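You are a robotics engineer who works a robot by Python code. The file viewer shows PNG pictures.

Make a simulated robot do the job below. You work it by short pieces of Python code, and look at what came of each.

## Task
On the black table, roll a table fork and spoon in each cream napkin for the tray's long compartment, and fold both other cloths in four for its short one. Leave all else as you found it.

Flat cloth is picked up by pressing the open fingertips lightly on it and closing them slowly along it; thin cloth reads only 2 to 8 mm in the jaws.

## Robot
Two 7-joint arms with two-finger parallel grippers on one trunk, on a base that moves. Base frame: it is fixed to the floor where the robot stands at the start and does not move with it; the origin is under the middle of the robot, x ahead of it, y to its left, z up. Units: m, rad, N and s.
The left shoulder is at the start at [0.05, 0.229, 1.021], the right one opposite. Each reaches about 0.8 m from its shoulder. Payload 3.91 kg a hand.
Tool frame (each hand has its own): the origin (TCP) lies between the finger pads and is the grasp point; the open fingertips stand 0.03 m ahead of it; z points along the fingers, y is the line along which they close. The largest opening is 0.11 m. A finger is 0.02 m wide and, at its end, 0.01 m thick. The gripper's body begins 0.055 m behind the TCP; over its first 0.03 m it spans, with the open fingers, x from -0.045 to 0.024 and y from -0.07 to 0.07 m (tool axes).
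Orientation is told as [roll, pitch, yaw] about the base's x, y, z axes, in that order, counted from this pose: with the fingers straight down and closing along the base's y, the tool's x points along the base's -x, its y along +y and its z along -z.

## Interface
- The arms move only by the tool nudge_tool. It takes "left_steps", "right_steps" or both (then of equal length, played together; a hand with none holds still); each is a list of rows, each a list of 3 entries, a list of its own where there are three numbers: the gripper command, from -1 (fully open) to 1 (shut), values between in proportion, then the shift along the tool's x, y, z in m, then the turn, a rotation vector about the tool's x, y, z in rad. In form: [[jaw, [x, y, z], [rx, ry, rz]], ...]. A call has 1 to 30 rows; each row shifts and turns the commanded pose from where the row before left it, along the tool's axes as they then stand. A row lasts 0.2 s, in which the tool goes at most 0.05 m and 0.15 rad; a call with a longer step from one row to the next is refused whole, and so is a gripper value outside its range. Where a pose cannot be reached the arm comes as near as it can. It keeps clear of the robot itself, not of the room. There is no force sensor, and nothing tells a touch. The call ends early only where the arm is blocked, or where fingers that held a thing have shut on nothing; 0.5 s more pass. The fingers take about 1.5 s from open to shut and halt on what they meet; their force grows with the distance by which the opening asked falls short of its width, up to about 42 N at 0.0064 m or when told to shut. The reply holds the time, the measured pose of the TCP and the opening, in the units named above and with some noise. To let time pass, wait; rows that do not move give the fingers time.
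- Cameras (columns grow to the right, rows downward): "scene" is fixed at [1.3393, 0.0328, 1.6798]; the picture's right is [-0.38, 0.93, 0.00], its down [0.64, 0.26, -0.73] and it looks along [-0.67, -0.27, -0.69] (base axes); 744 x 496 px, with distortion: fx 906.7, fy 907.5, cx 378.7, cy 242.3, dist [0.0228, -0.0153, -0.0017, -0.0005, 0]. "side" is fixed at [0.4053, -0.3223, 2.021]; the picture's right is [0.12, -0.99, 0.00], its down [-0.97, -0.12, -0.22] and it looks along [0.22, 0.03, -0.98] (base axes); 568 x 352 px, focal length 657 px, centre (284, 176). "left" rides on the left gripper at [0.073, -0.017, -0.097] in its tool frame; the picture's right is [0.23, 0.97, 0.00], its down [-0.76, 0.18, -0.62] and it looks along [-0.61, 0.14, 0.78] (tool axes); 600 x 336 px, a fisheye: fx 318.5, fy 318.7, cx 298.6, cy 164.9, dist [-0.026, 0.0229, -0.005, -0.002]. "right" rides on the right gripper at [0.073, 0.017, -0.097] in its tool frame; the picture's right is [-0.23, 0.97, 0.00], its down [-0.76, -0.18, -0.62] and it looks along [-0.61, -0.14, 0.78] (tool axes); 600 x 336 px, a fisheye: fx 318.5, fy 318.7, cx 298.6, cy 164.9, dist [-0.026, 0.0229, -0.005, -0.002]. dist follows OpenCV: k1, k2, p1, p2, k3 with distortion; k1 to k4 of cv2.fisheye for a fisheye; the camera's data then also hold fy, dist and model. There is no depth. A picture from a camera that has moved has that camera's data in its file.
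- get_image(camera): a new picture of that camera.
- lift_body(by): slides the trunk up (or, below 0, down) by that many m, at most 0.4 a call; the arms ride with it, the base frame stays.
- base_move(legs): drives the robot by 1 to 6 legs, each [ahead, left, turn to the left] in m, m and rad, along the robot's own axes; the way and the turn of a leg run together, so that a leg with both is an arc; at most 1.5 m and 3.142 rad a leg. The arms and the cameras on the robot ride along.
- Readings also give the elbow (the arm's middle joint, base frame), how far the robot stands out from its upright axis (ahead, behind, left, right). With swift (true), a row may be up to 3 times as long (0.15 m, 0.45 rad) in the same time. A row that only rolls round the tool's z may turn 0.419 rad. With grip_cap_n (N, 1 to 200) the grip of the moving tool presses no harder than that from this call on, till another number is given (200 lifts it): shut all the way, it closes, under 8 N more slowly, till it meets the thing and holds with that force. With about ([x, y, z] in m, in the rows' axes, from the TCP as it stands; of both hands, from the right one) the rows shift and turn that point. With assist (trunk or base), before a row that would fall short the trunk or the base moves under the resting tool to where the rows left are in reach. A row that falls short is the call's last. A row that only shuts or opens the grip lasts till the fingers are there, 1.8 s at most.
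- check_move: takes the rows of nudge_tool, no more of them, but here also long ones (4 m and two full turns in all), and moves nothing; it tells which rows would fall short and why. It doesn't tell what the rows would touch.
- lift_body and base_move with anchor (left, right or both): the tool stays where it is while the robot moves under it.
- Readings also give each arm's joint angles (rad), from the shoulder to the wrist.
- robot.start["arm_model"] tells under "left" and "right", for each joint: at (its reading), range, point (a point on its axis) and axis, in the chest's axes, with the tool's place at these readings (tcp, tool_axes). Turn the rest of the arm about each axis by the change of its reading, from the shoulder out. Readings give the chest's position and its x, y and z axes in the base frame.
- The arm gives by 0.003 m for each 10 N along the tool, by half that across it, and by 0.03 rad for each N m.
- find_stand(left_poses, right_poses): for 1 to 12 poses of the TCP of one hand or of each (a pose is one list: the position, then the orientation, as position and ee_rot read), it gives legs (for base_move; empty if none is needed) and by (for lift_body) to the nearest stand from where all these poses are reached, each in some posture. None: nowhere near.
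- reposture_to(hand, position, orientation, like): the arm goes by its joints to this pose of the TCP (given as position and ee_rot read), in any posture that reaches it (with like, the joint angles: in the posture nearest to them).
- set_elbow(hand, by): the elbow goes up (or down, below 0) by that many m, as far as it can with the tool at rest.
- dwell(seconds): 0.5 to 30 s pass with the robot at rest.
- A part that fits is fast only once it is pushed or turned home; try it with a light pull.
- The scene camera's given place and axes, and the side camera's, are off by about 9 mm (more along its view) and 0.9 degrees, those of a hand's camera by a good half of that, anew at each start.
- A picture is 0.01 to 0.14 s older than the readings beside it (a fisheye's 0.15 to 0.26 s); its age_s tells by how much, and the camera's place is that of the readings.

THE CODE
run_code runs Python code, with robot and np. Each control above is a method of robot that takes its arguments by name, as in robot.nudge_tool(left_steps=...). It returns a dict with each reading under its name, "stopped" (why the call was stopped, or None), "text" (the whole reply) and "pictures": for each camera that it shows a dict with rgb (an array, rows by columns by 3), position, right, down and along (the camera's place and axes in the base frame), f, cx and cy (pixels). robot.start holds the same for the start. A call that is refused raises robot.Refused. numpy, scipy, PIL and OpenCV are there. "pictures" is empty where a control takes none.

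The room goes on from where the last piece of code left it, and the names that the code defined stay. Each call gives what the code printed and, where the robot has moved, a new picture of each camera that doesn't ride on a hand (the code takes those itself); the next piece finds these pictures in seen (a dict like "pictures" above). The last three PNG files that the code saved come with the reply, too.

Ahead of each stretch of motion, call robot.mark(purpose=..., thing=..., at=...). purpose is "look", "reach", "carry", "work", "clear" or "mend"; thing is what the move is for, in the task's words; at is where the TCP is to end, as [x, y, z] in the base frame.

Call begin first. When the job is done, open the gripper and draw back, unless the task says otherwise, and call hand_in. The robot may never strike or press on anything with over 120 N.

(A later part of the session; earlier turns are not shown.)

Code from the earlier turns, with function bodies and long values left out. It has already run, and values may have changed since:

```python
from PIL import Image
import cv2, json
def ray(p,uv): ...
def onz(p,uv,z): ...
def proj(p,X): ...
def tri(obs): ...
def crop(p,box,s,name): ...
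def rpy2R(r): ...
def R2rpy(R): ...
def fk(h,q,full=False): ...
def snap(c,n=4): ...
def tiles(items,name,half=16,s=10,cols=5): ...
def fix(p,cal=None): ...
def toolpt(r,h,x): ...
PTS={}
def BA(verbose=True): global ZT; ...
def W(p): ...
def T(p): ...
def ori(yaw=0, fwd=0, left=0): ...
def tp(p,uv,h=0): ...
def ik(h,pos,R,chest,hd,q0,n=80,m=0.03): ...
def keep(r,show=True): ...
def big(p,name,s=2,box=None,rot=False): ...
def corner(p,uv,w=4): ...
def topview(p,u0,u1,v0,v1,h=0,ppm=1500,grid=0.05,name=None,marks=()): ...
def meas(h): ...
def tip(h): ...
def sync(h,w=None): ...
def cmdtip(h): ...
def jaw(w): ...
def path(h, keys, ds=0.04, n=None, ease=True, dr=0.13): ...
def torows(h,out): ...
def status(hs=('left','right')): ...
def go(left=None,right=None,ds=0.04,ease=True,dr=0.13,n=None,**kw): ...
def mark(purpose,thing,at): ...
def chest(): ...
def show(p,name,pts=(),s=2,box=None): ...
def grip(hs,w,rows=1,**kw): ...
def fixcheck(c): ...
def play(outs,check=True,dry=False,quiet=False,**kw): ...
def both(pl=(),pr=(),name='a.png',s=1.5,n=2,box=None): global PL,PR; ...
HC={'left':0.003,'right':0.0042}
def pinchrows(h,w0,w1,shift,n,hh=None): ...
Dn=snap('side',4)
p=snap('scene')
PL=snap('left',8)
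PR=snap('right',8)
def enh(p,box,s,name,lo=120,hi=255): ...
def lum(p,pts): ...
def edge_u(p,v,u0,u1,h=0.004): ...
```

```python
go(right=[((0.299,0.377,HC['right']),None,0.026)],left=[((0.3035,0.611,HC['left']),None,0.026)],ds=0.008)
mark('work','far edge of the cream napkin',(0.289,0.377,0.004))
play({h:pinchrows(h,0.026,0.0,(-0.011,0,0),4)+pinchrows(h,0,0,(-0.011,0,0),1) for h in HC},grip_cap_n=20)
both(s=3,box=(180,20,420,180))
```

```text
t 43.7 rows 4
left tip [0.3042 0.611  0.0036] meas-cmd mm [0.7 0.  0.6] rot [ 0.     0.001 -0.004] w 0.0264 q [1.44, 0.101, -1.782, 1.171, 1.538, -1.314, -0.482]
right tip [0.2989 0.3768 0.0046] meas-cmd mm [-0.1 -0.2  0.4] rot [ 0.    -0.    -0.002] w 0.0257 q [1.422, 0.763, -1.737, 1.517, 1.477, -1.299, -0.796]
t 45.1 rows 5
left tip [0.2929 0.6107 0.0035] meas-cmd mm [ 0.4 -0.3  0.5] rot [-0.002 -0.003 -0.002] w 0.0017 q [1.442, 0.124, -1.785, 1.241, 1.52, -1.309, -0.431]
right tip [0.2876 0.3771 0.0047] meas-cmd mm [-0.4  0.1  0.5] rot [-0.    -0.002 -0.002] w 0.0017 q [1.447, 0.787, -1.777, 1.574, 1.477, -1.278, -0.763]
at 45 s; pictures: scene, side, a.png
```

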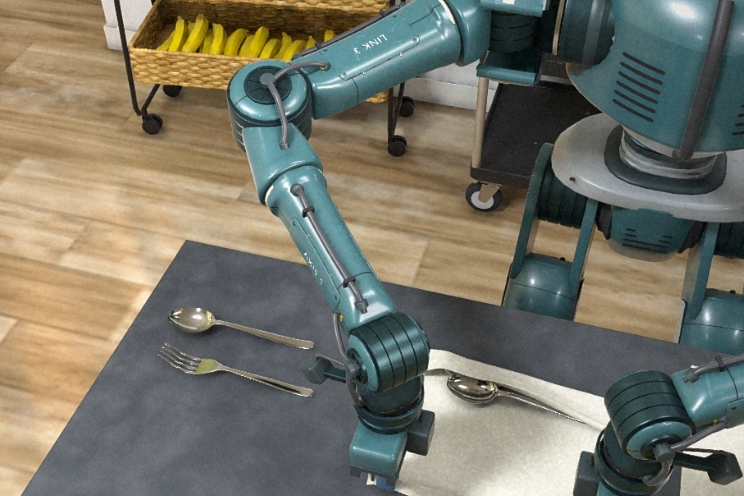

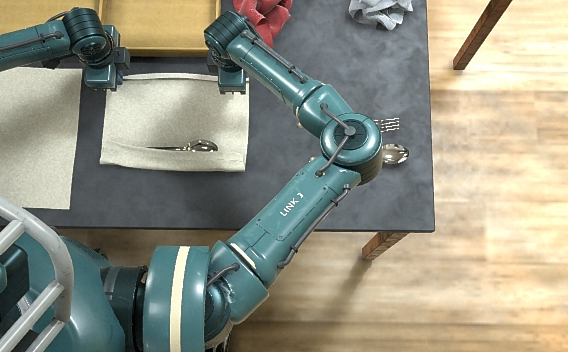

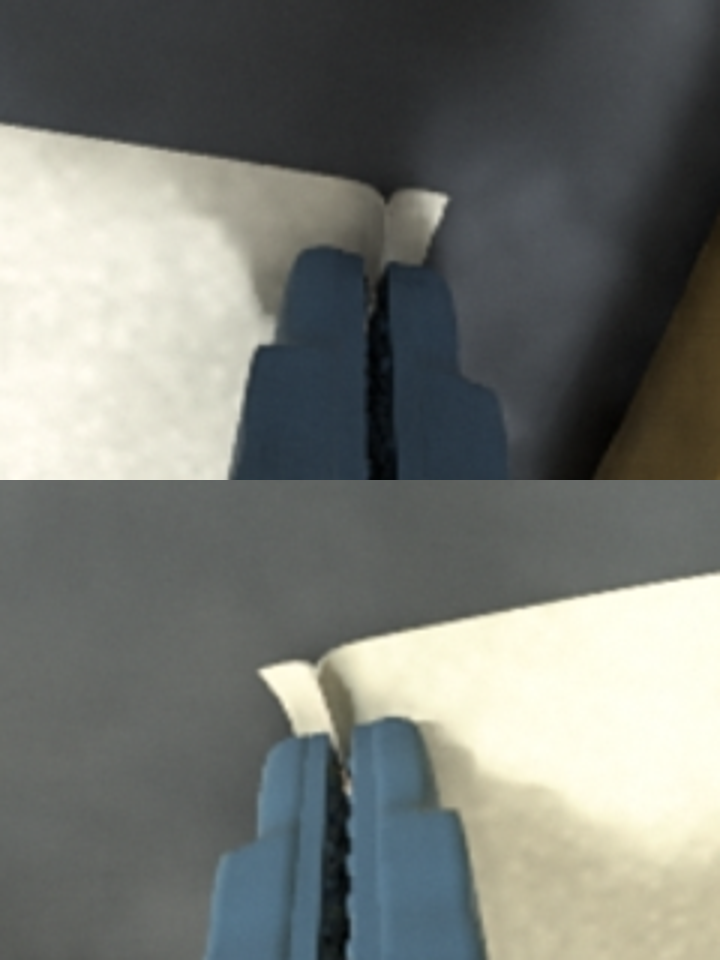

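```python
mark('work','cream napkin',(0.07,0.377,0.012))
go(right=[((0.275,0.377,0.03),None),((0.225,0.377,0.08),None),((0.165,0.377,0.112),None)],
   left=[((0.279,0.611,0.03),None),((0.227,0.611,0.08),None),((0.162,0.611,0.112),None)],ds=0.022)
both(s=1.7)
p=snap('side');show(p,'c.png',[],5,(65,80,285,200))
```

```text
t 47.3 rows 9
left tip [0.1625 0.6109 0.1129] meas-cmd mm [ 0.5 -0.1  0.9] rot [-0.003  0.002 -0.001] w 0.0017 q [1.655, 0.265, -1.696, 1.866, 1.62, -1.445, 0.023]
right tip [0.1654 0.3772 0.1119] meas-cmd mm [ 0.4  0.2 -0.1] rot [ 0.002 -0.    -0.004] w 0.0017 q [1.618, 1.093, -1.677, 2.166, 1.555, -1.506, -0.497]
at 48 s; pictures: scene, side, a.png, c.png
```

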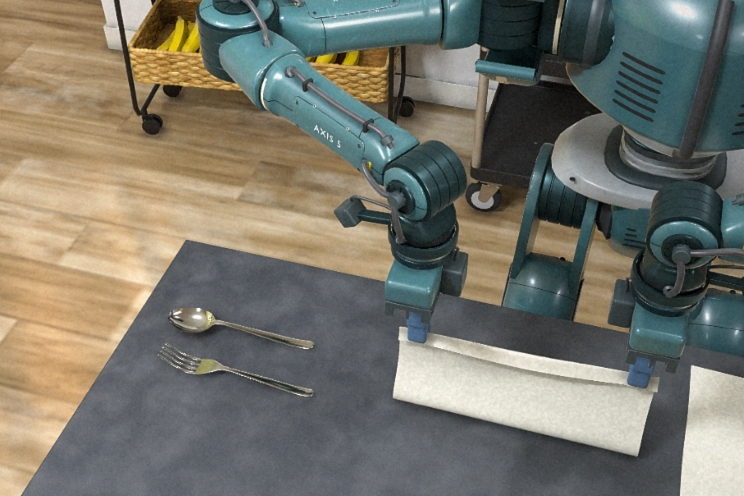

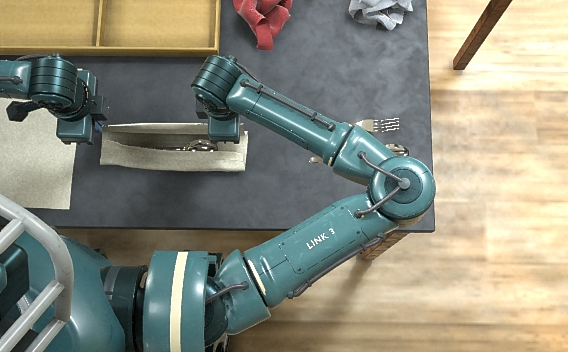

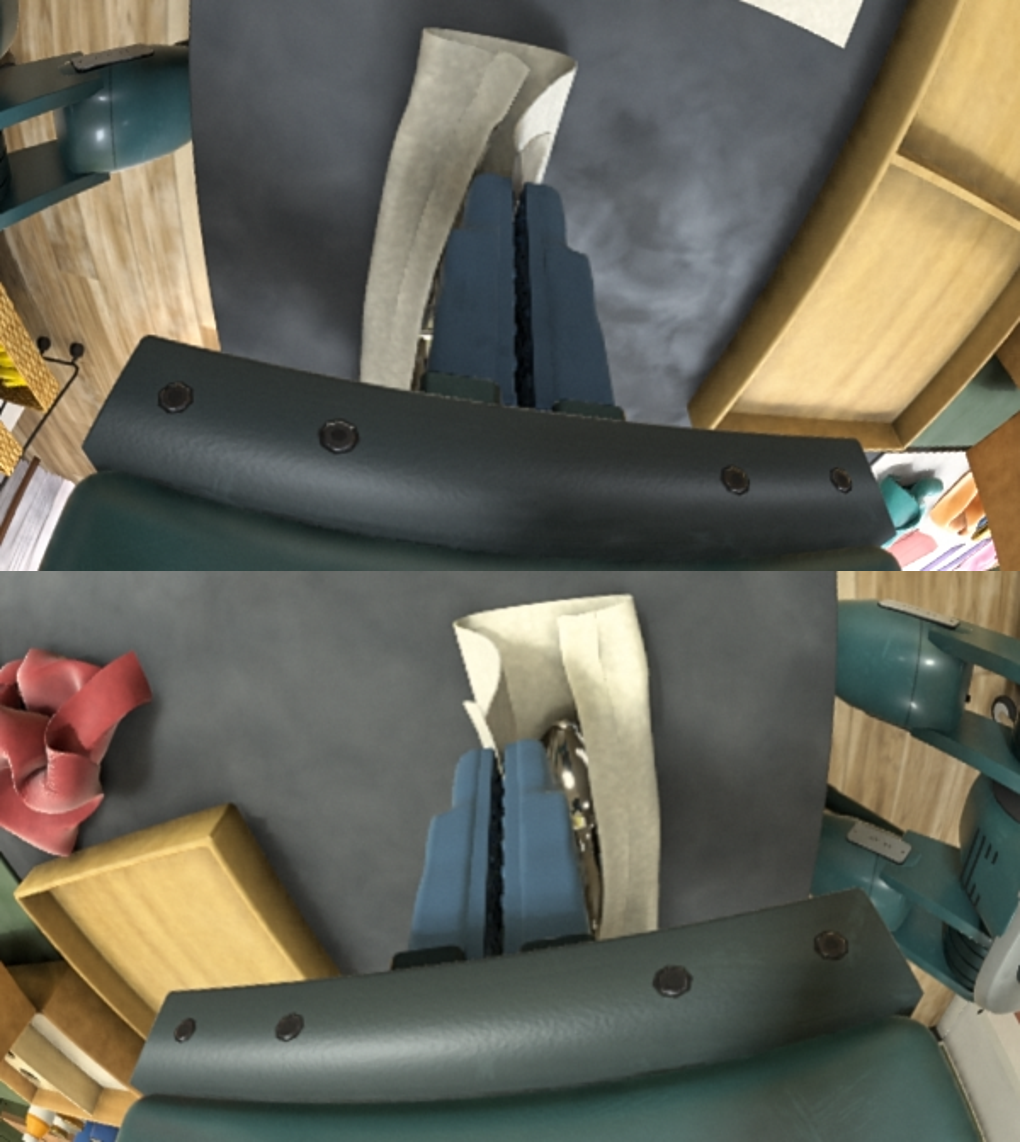

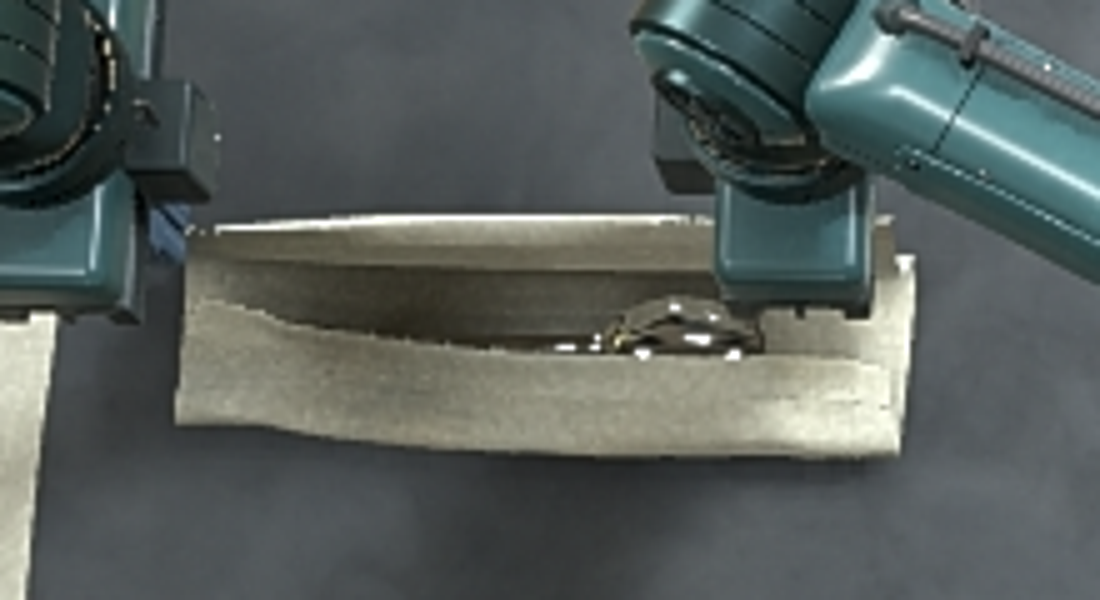

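```python
go(right=[((0.138,0.377,0.133),None)],left=[((0.136,0.611,0.131),None)],ds=0.012)
both(s=1.7)
p=snap('side');show(p,'c.png',[],5,(65,80,285,200))
```

```text
t 48.8 rows 4
left tip [0.1364 0.6111 0.1311] meas-cmd mm [0.4 0.1 0.1] rot [-0.003  0.004 -0.001] w 0.0017 q [1.684, 0.271, -1.662, 1.951, 1.653, -1.471, 0.105]
right tip [0.1379 0.3775 0.1331] meas-cmd mm [-0.1  0.5  0.1] rot [ 0.    -0.    -0.002] w 0.0017 q [1.656, 1.145, -1.639, 2.272, 1.604, -1.555, -0.449]
at 49 s; pictures: scene, side, a.png, c.png
```

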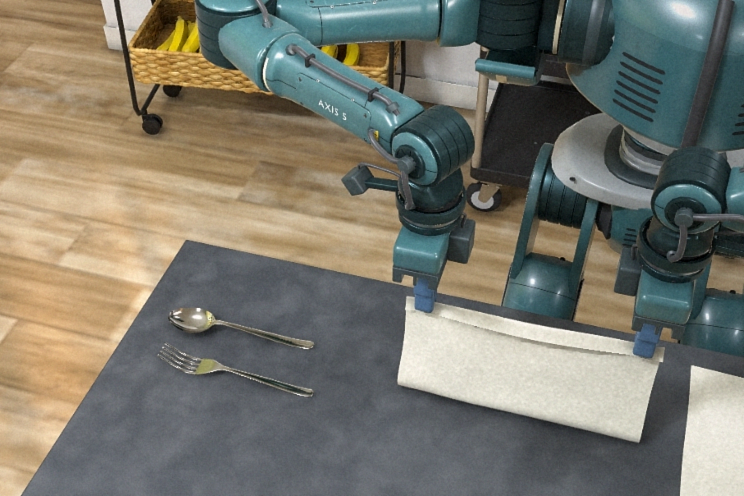

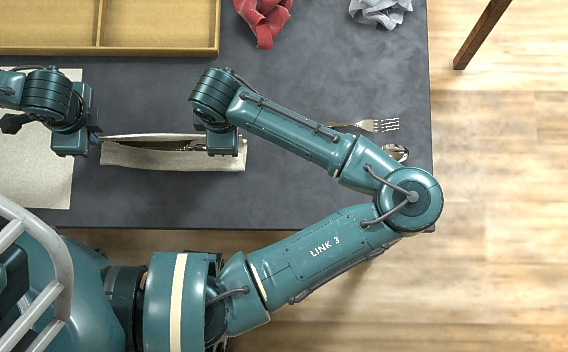

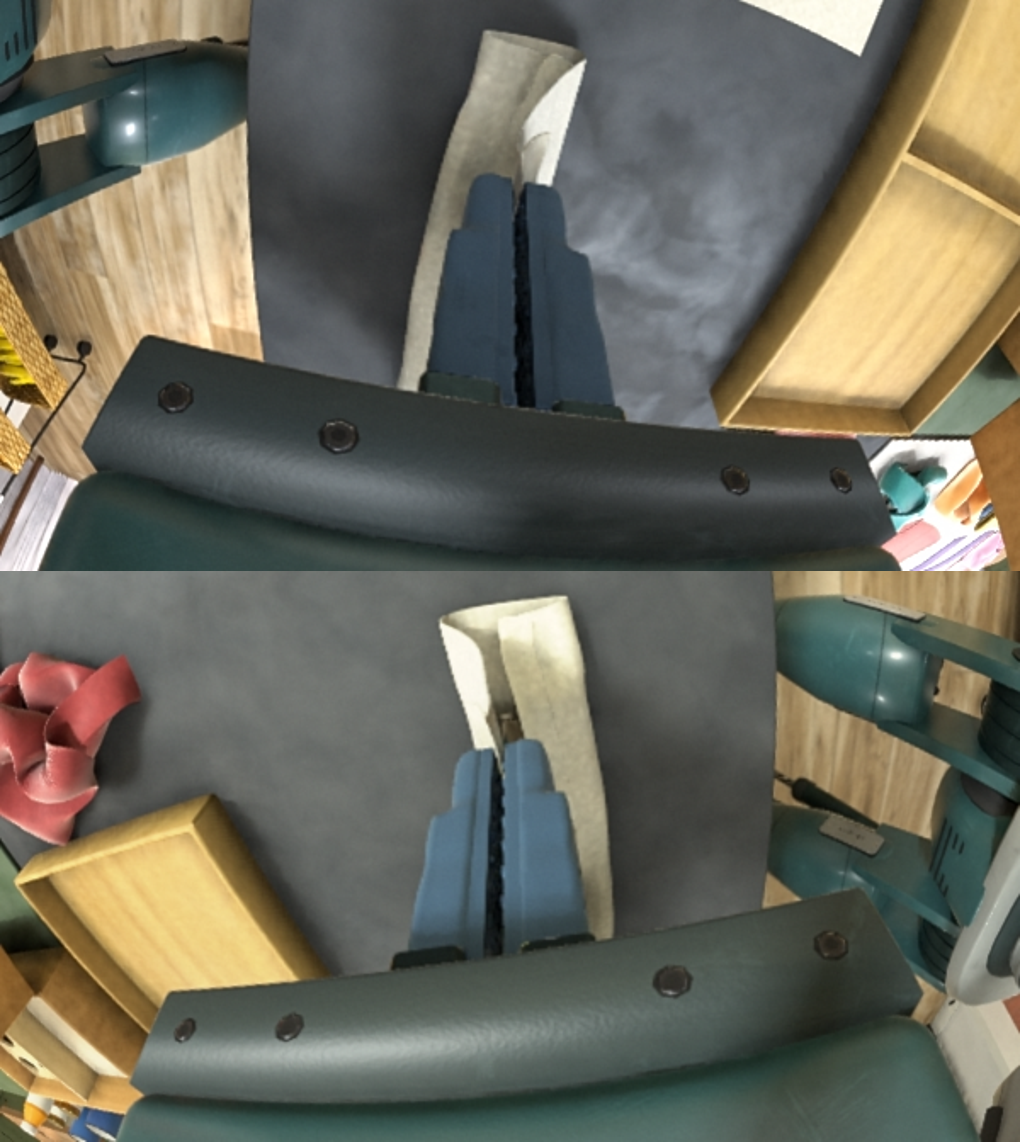

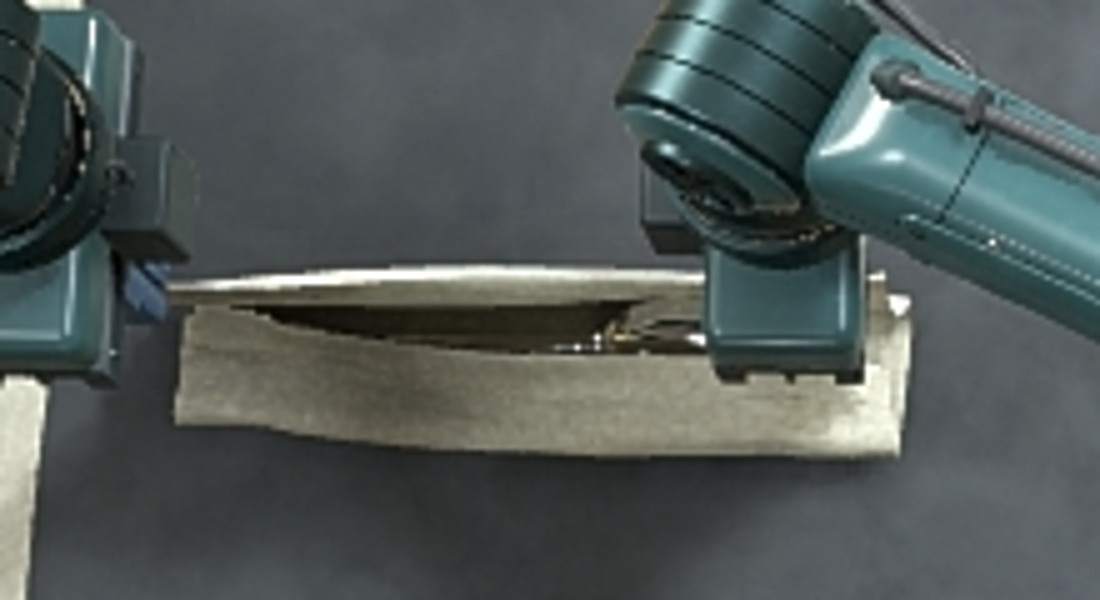

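```python
go(right=[((0.09,0.377,0.112),ori(90,-8)),((0.055,0.377,0.062),ori(90,-14)),((0.046,0.377,0.014),ori(90,-10))],
   left=[((0.088,0.611,0.108),ori(-90,-8)),((0.05,0.611,0.058),ori(-90,-14)),((0.036,0.611,0.013),ori(-90,-10))],ds=0.022)
both(s=1.7)
p=snap('scene');show(p,'c.png',[],4,(380,280,690,470))
```

```text
t 51.5 rows 9
left tip [0.0363 0.6106 0.0138] meas-cmd mm [ 0.3 -0.4  0.8] rot [-0.004  0.003 -0.001] w 0.0017 q [1.438, 0.211, -1.864, 2.056, 1.475, -1.295, 0.283]
right tip [0.045 0.378 0.014] meas-cmd mm [-1.  1. -0.] rot [ 0.005  0.003 -0.004] w 0.0017 q [1.382, 1.185, -1.859, 2.37, 1.353, -1.363, -0.363]
at 52 s; pictures: scene, side, a.png, c.png
```

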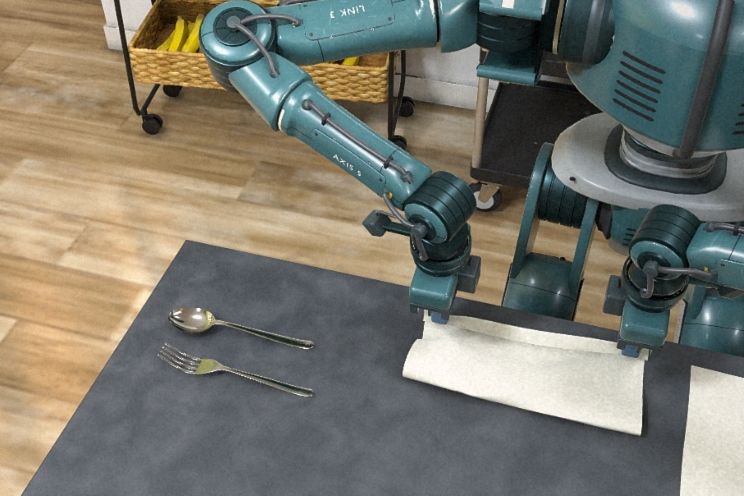

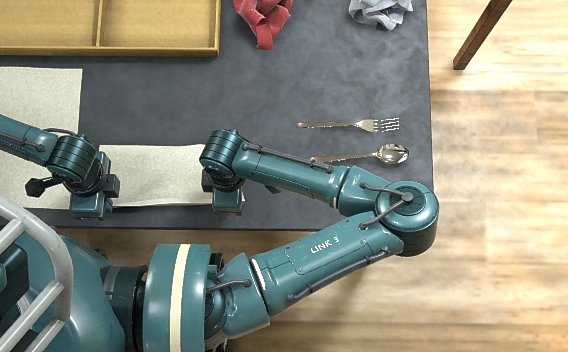

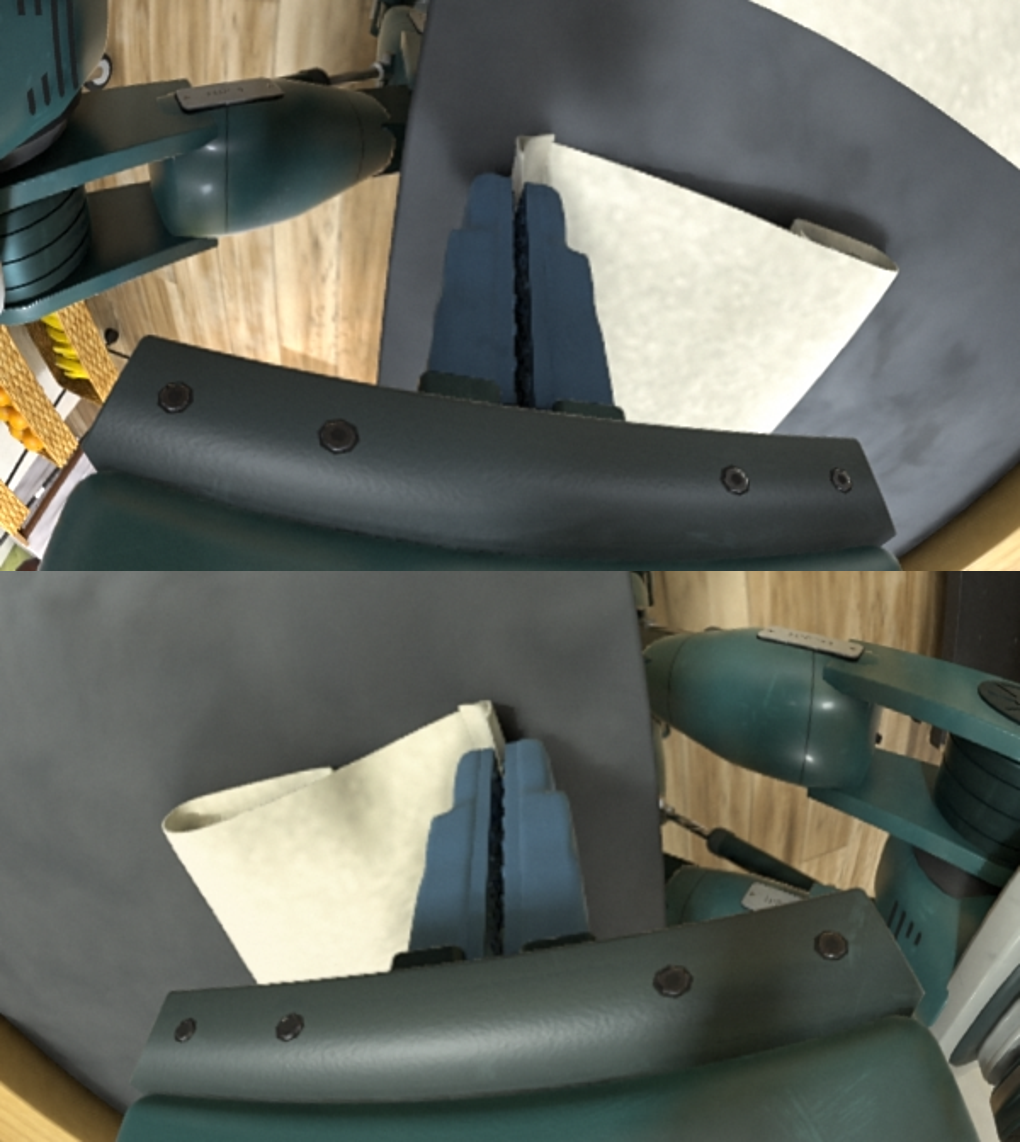

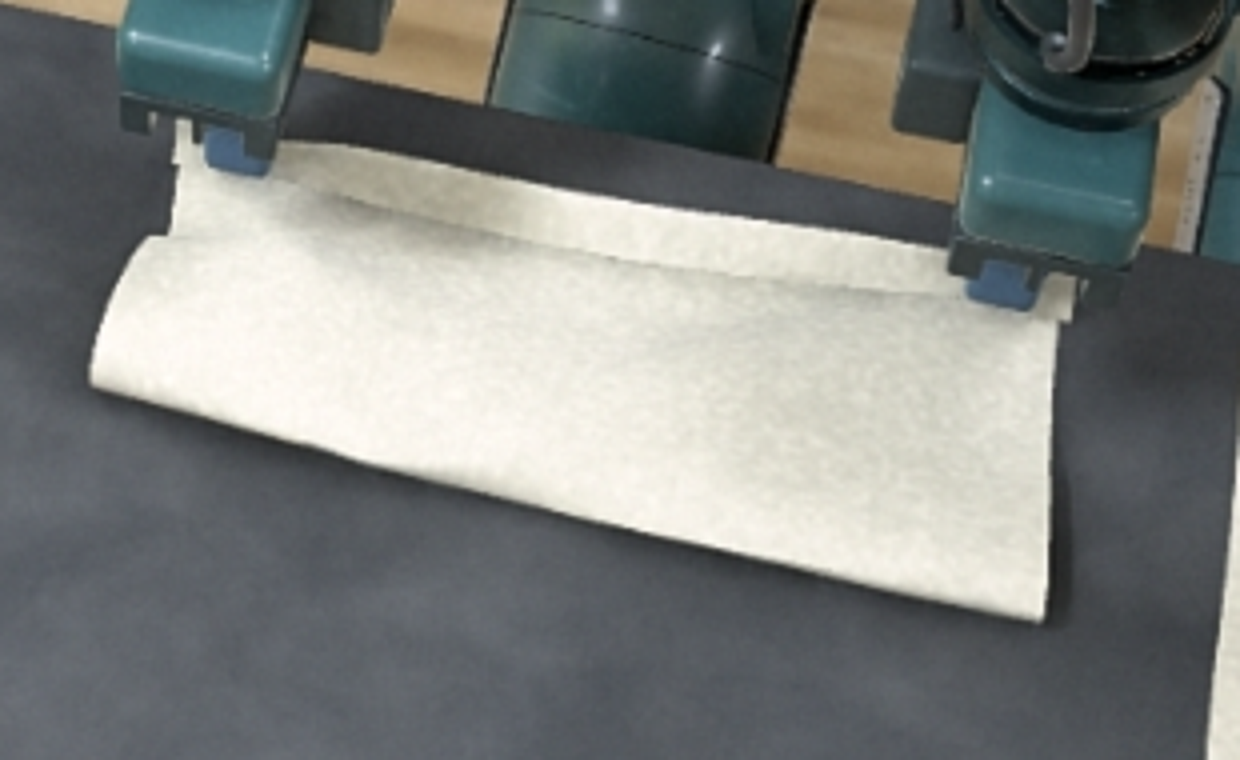

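```python
grip(['left','right'],0.02,quiet=True)
mark('reach','napkin roll',(0.136,0.492,0.007))
go(right=[((0.052,0.375,0.045),ori(90,-10),0.024),((0.13,0.28,0.075),ori(90),0.03),((0.19,0.19,0.06),ori(90),0.032)],
   left=[((0.042,0.612,0.045),ori(-90,-10),0.024),((0.10,0.56,0.075),ori(-90),0.06),((0.134,0.50,0.06),ori(-90),0.076)],ds=0.03)
both(s=1.7)
p=snap('scene');show(p,'c.png',[],4,(380,280,690,470))
p=snap('side');topview(p,0.0,0.22,0.33,0.66,h=0.012,ppm=3500,name='b.png',grid=0.02)
```

```text
t 55.0 rows 10
left tip [0.1346 0.4992 0.0601] meas-cmd mm [ 0.6 -0.8  0.1] rot [0.002 0.005 0.001] w 0.0766 q [1.546, -0.11, -1.758, 1.576, 1.552, -1.389, 0.124]
right tip [0.1894 0.19   0.0592] meas-cmd mm [-0.6  0.  -0.8] rot [ 0.     0.    -0.003] w 0.0317 q [1.541, 1.407, -1.754, 1.827, 1.511, -1.367, -1.145]
at 55 s; pictures: scene, side, a.png, c.png, b.png
```

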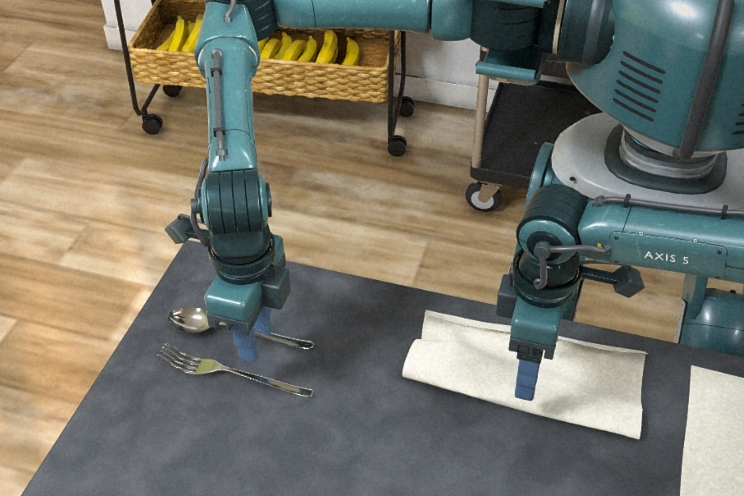

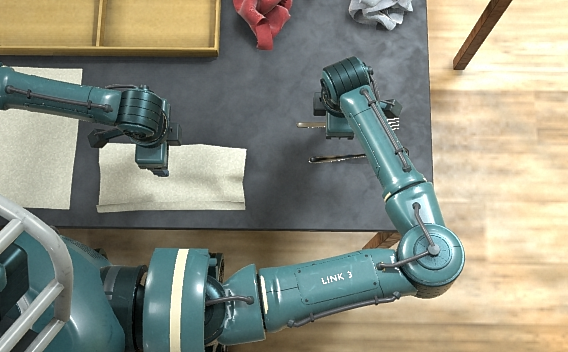

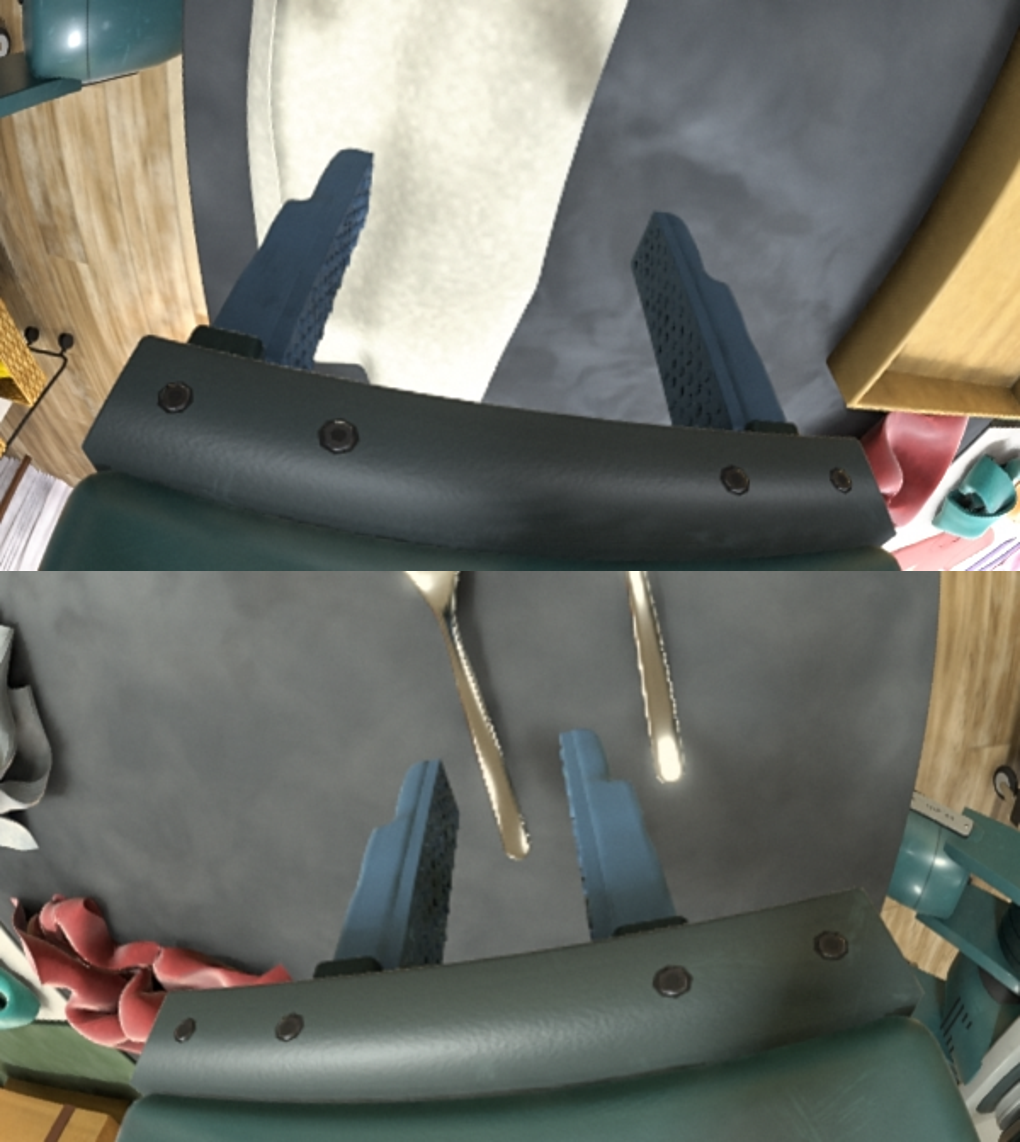

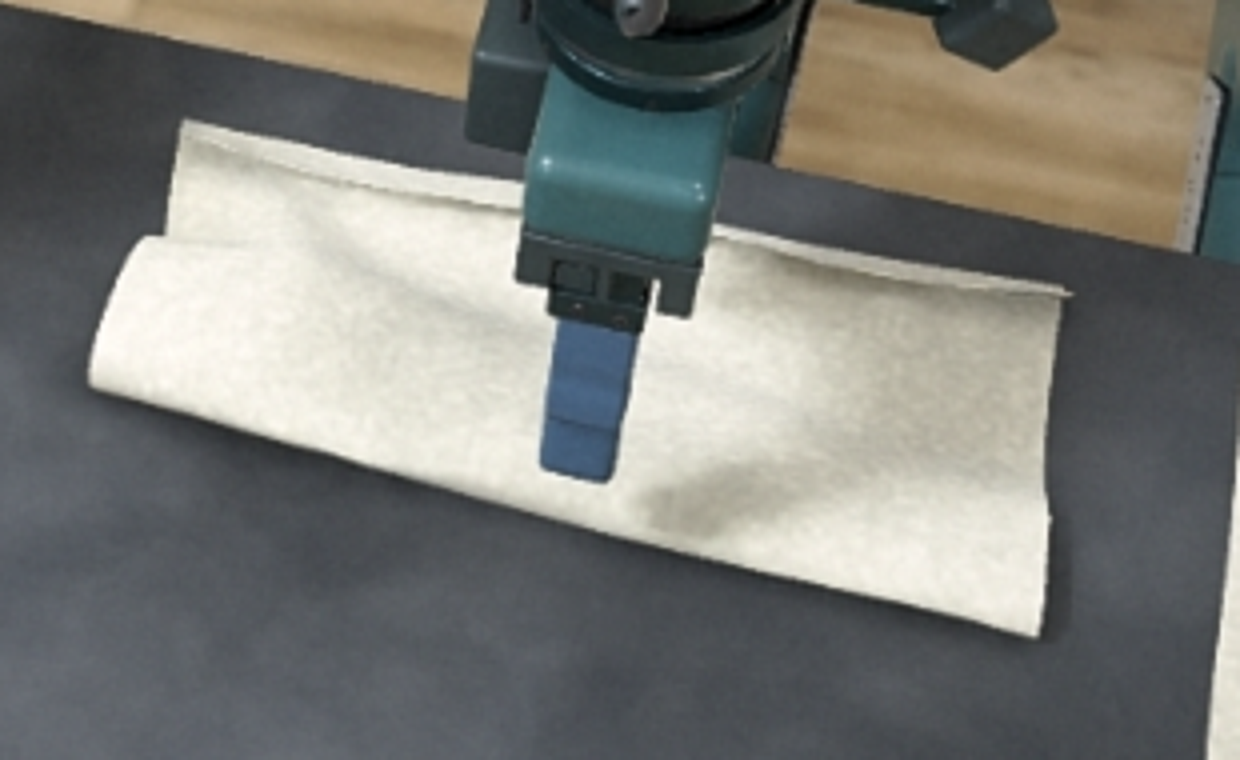

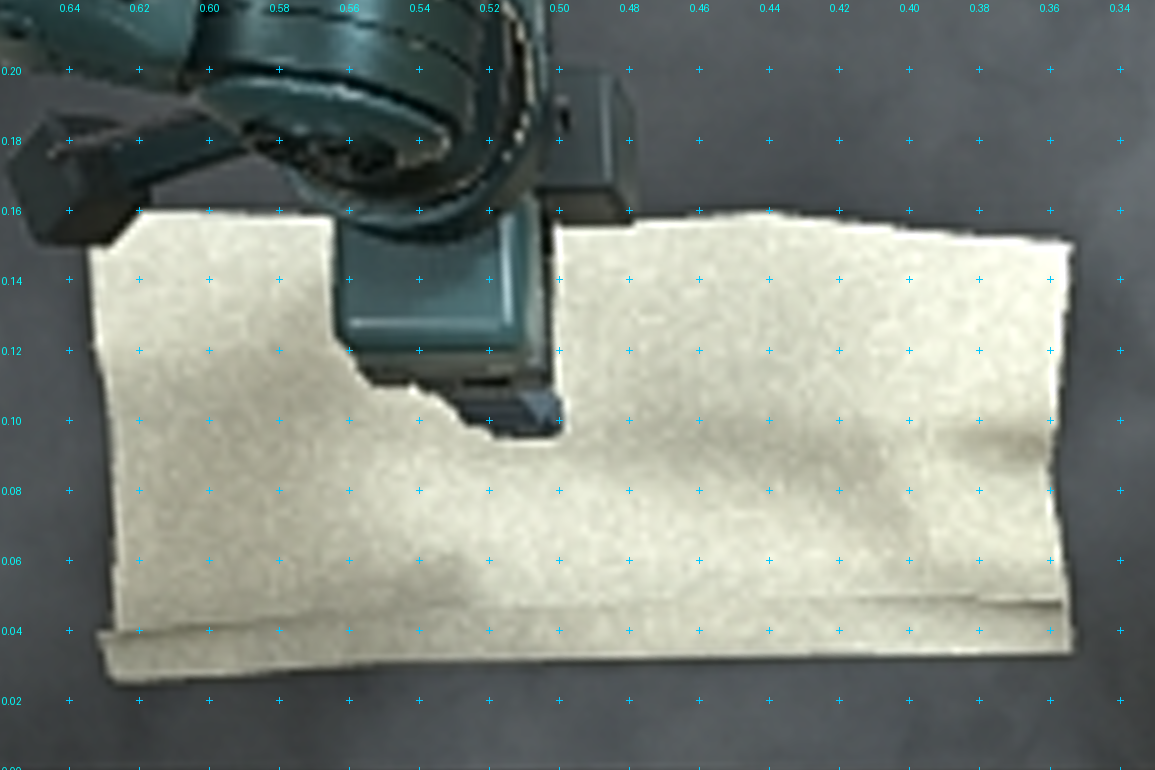

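```python
go(left=[((0.1305,0.492,0.0065),None,0.074)],ds=0.018)
both(s=1.7,name='b.png')
play({'left':pinchrows('left',0.074,0.0,(0,0,0),7)+pinchrows('left',0,0,(0,0,0),1)},grip_cap_n=15)
p=snap('left');show(p,'a.png')
p=snap('scene');show(p,'c.png',[],4,(380,280,690,470))
```

```text
t 56.6 rows 5
left tip [0.1306 0.4918 0.0067] meas-cmd mm [ 0.1 -0.2  0.2] rot [-0.005  0.004  0.001] w 0.0736 q [1.445, -0.147, -1.836, 1.513, 1.461, -1.314, 0.122]
t 67.0 rows 8
left tip [0.1306 0.4916 0.0076] meas-cmd mm [ 0.1 -0.4  1.1] rot [-0.003  0.004  0.001] w 0.0096 q [1.447, -0.147, -1.834, 1.511, 1.463, -1.316, 0.122]
at 74 s; pictures: scene, side, b.png, a.png, c.png
```

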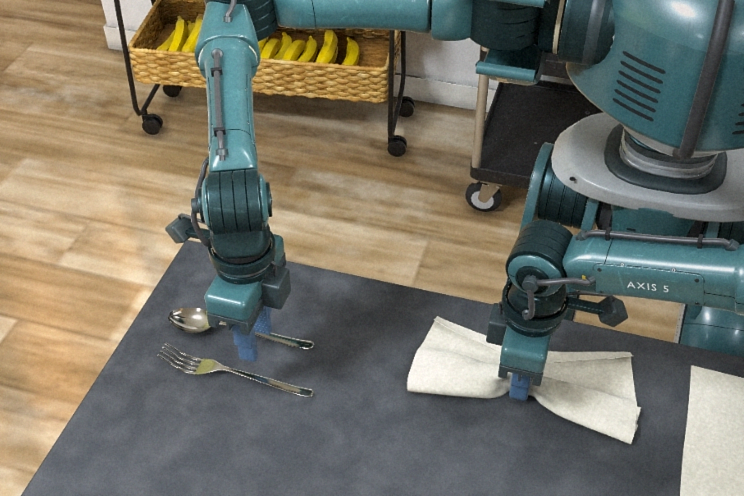

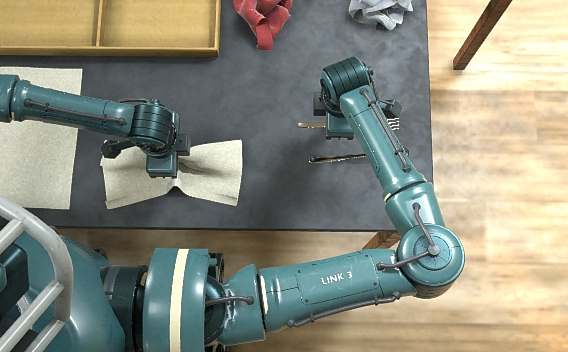

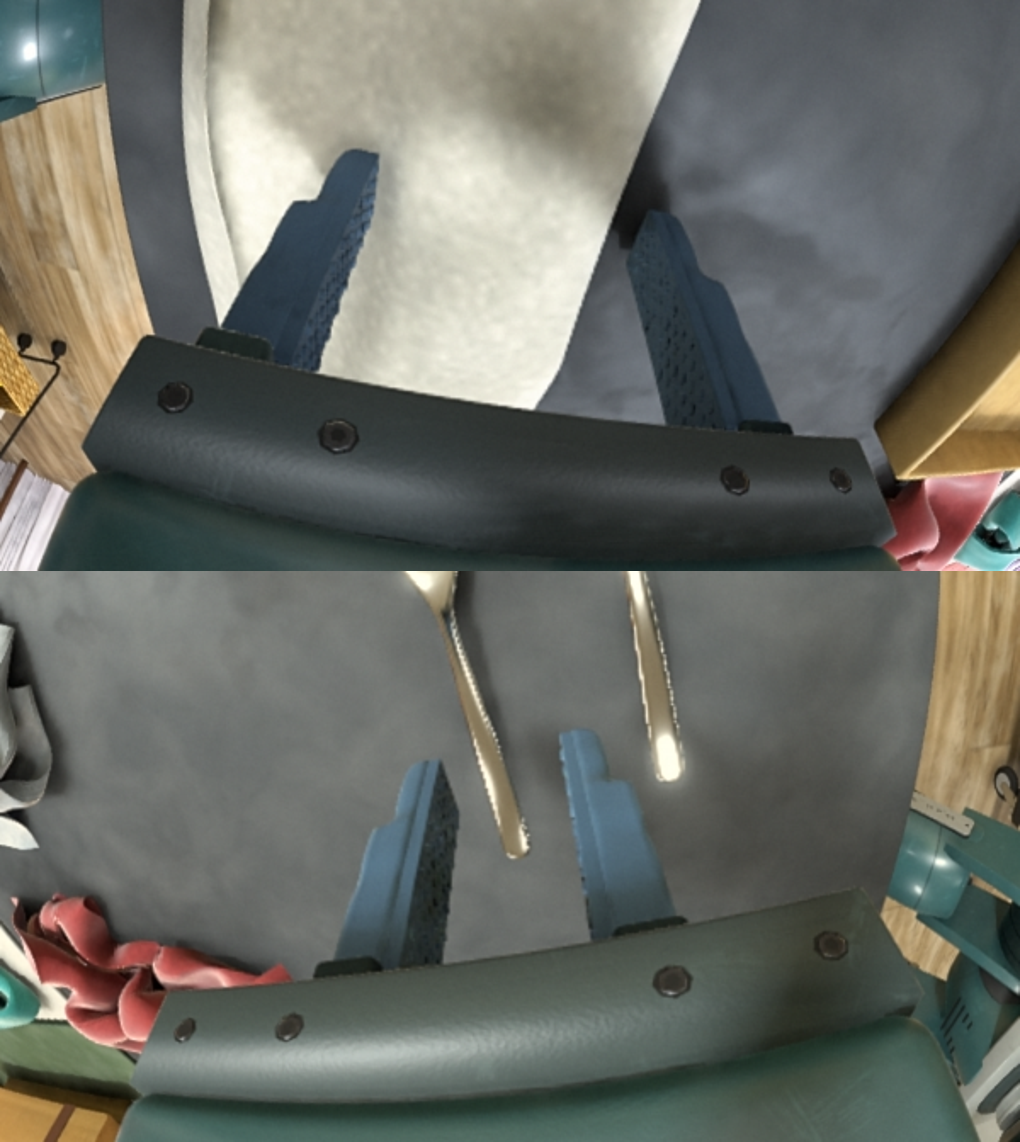

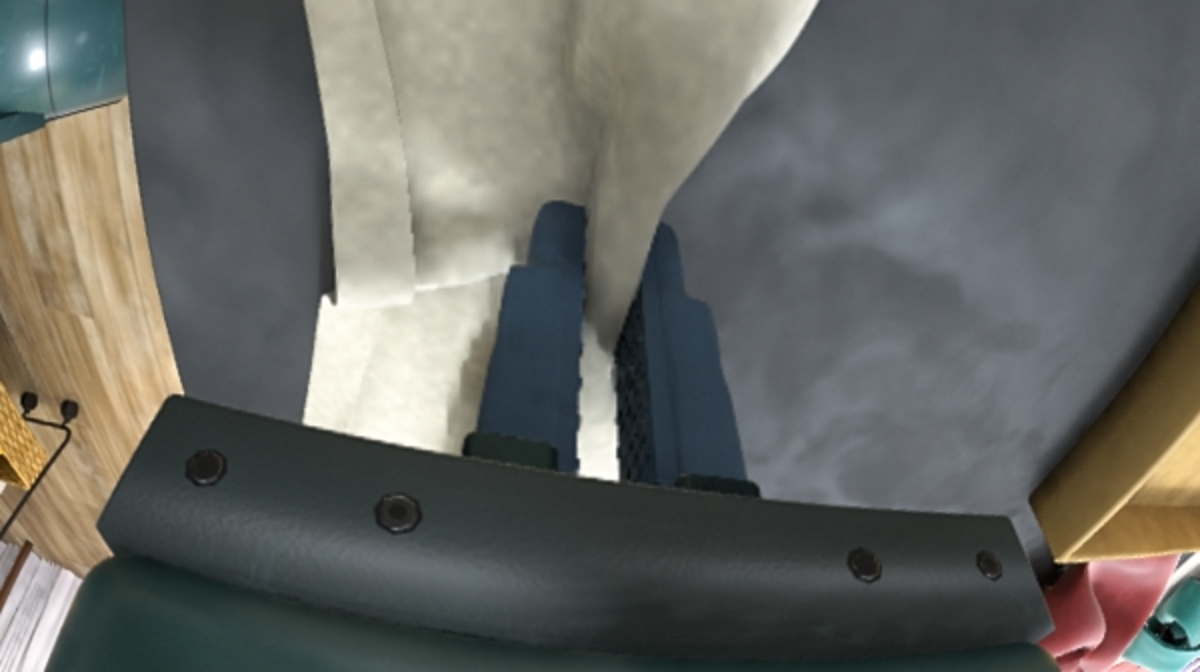

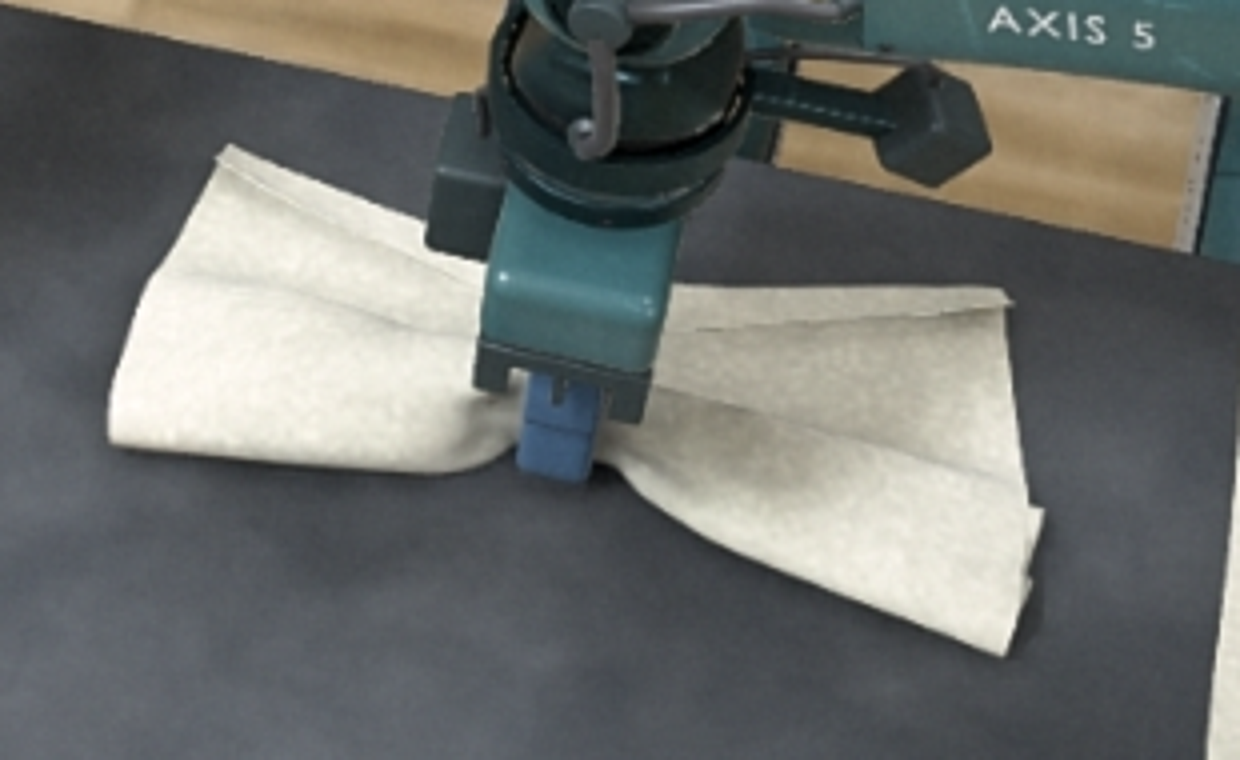

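```python
mark('carry','napkin roll',(0.40,0.82,0.014))
go(left=[((0.128,0.492,0.04),None),((0.14,0.50,0.11),None)],ds=0.02)
p=snap('left',2);show(p,'a.png')
p=snap('scene',2);show(p,'c.png',[],4,(380,240,690,470))
p=snap('right',2);show(p,'b.png')
```

```text
t 77.0 rows 7
left tip [0.1403 0.4999 0.1109] meas-cmd mm [ 0.3 -0.1  0.9] rot [-0.005  0.005 -0.001] w 0.0092 q [1.623, -0.089, -1.667, 1.588, 1.627, -1.464, 0.106]
at 77 s; pictures: scene, side, a.png, c.png, b.png
```

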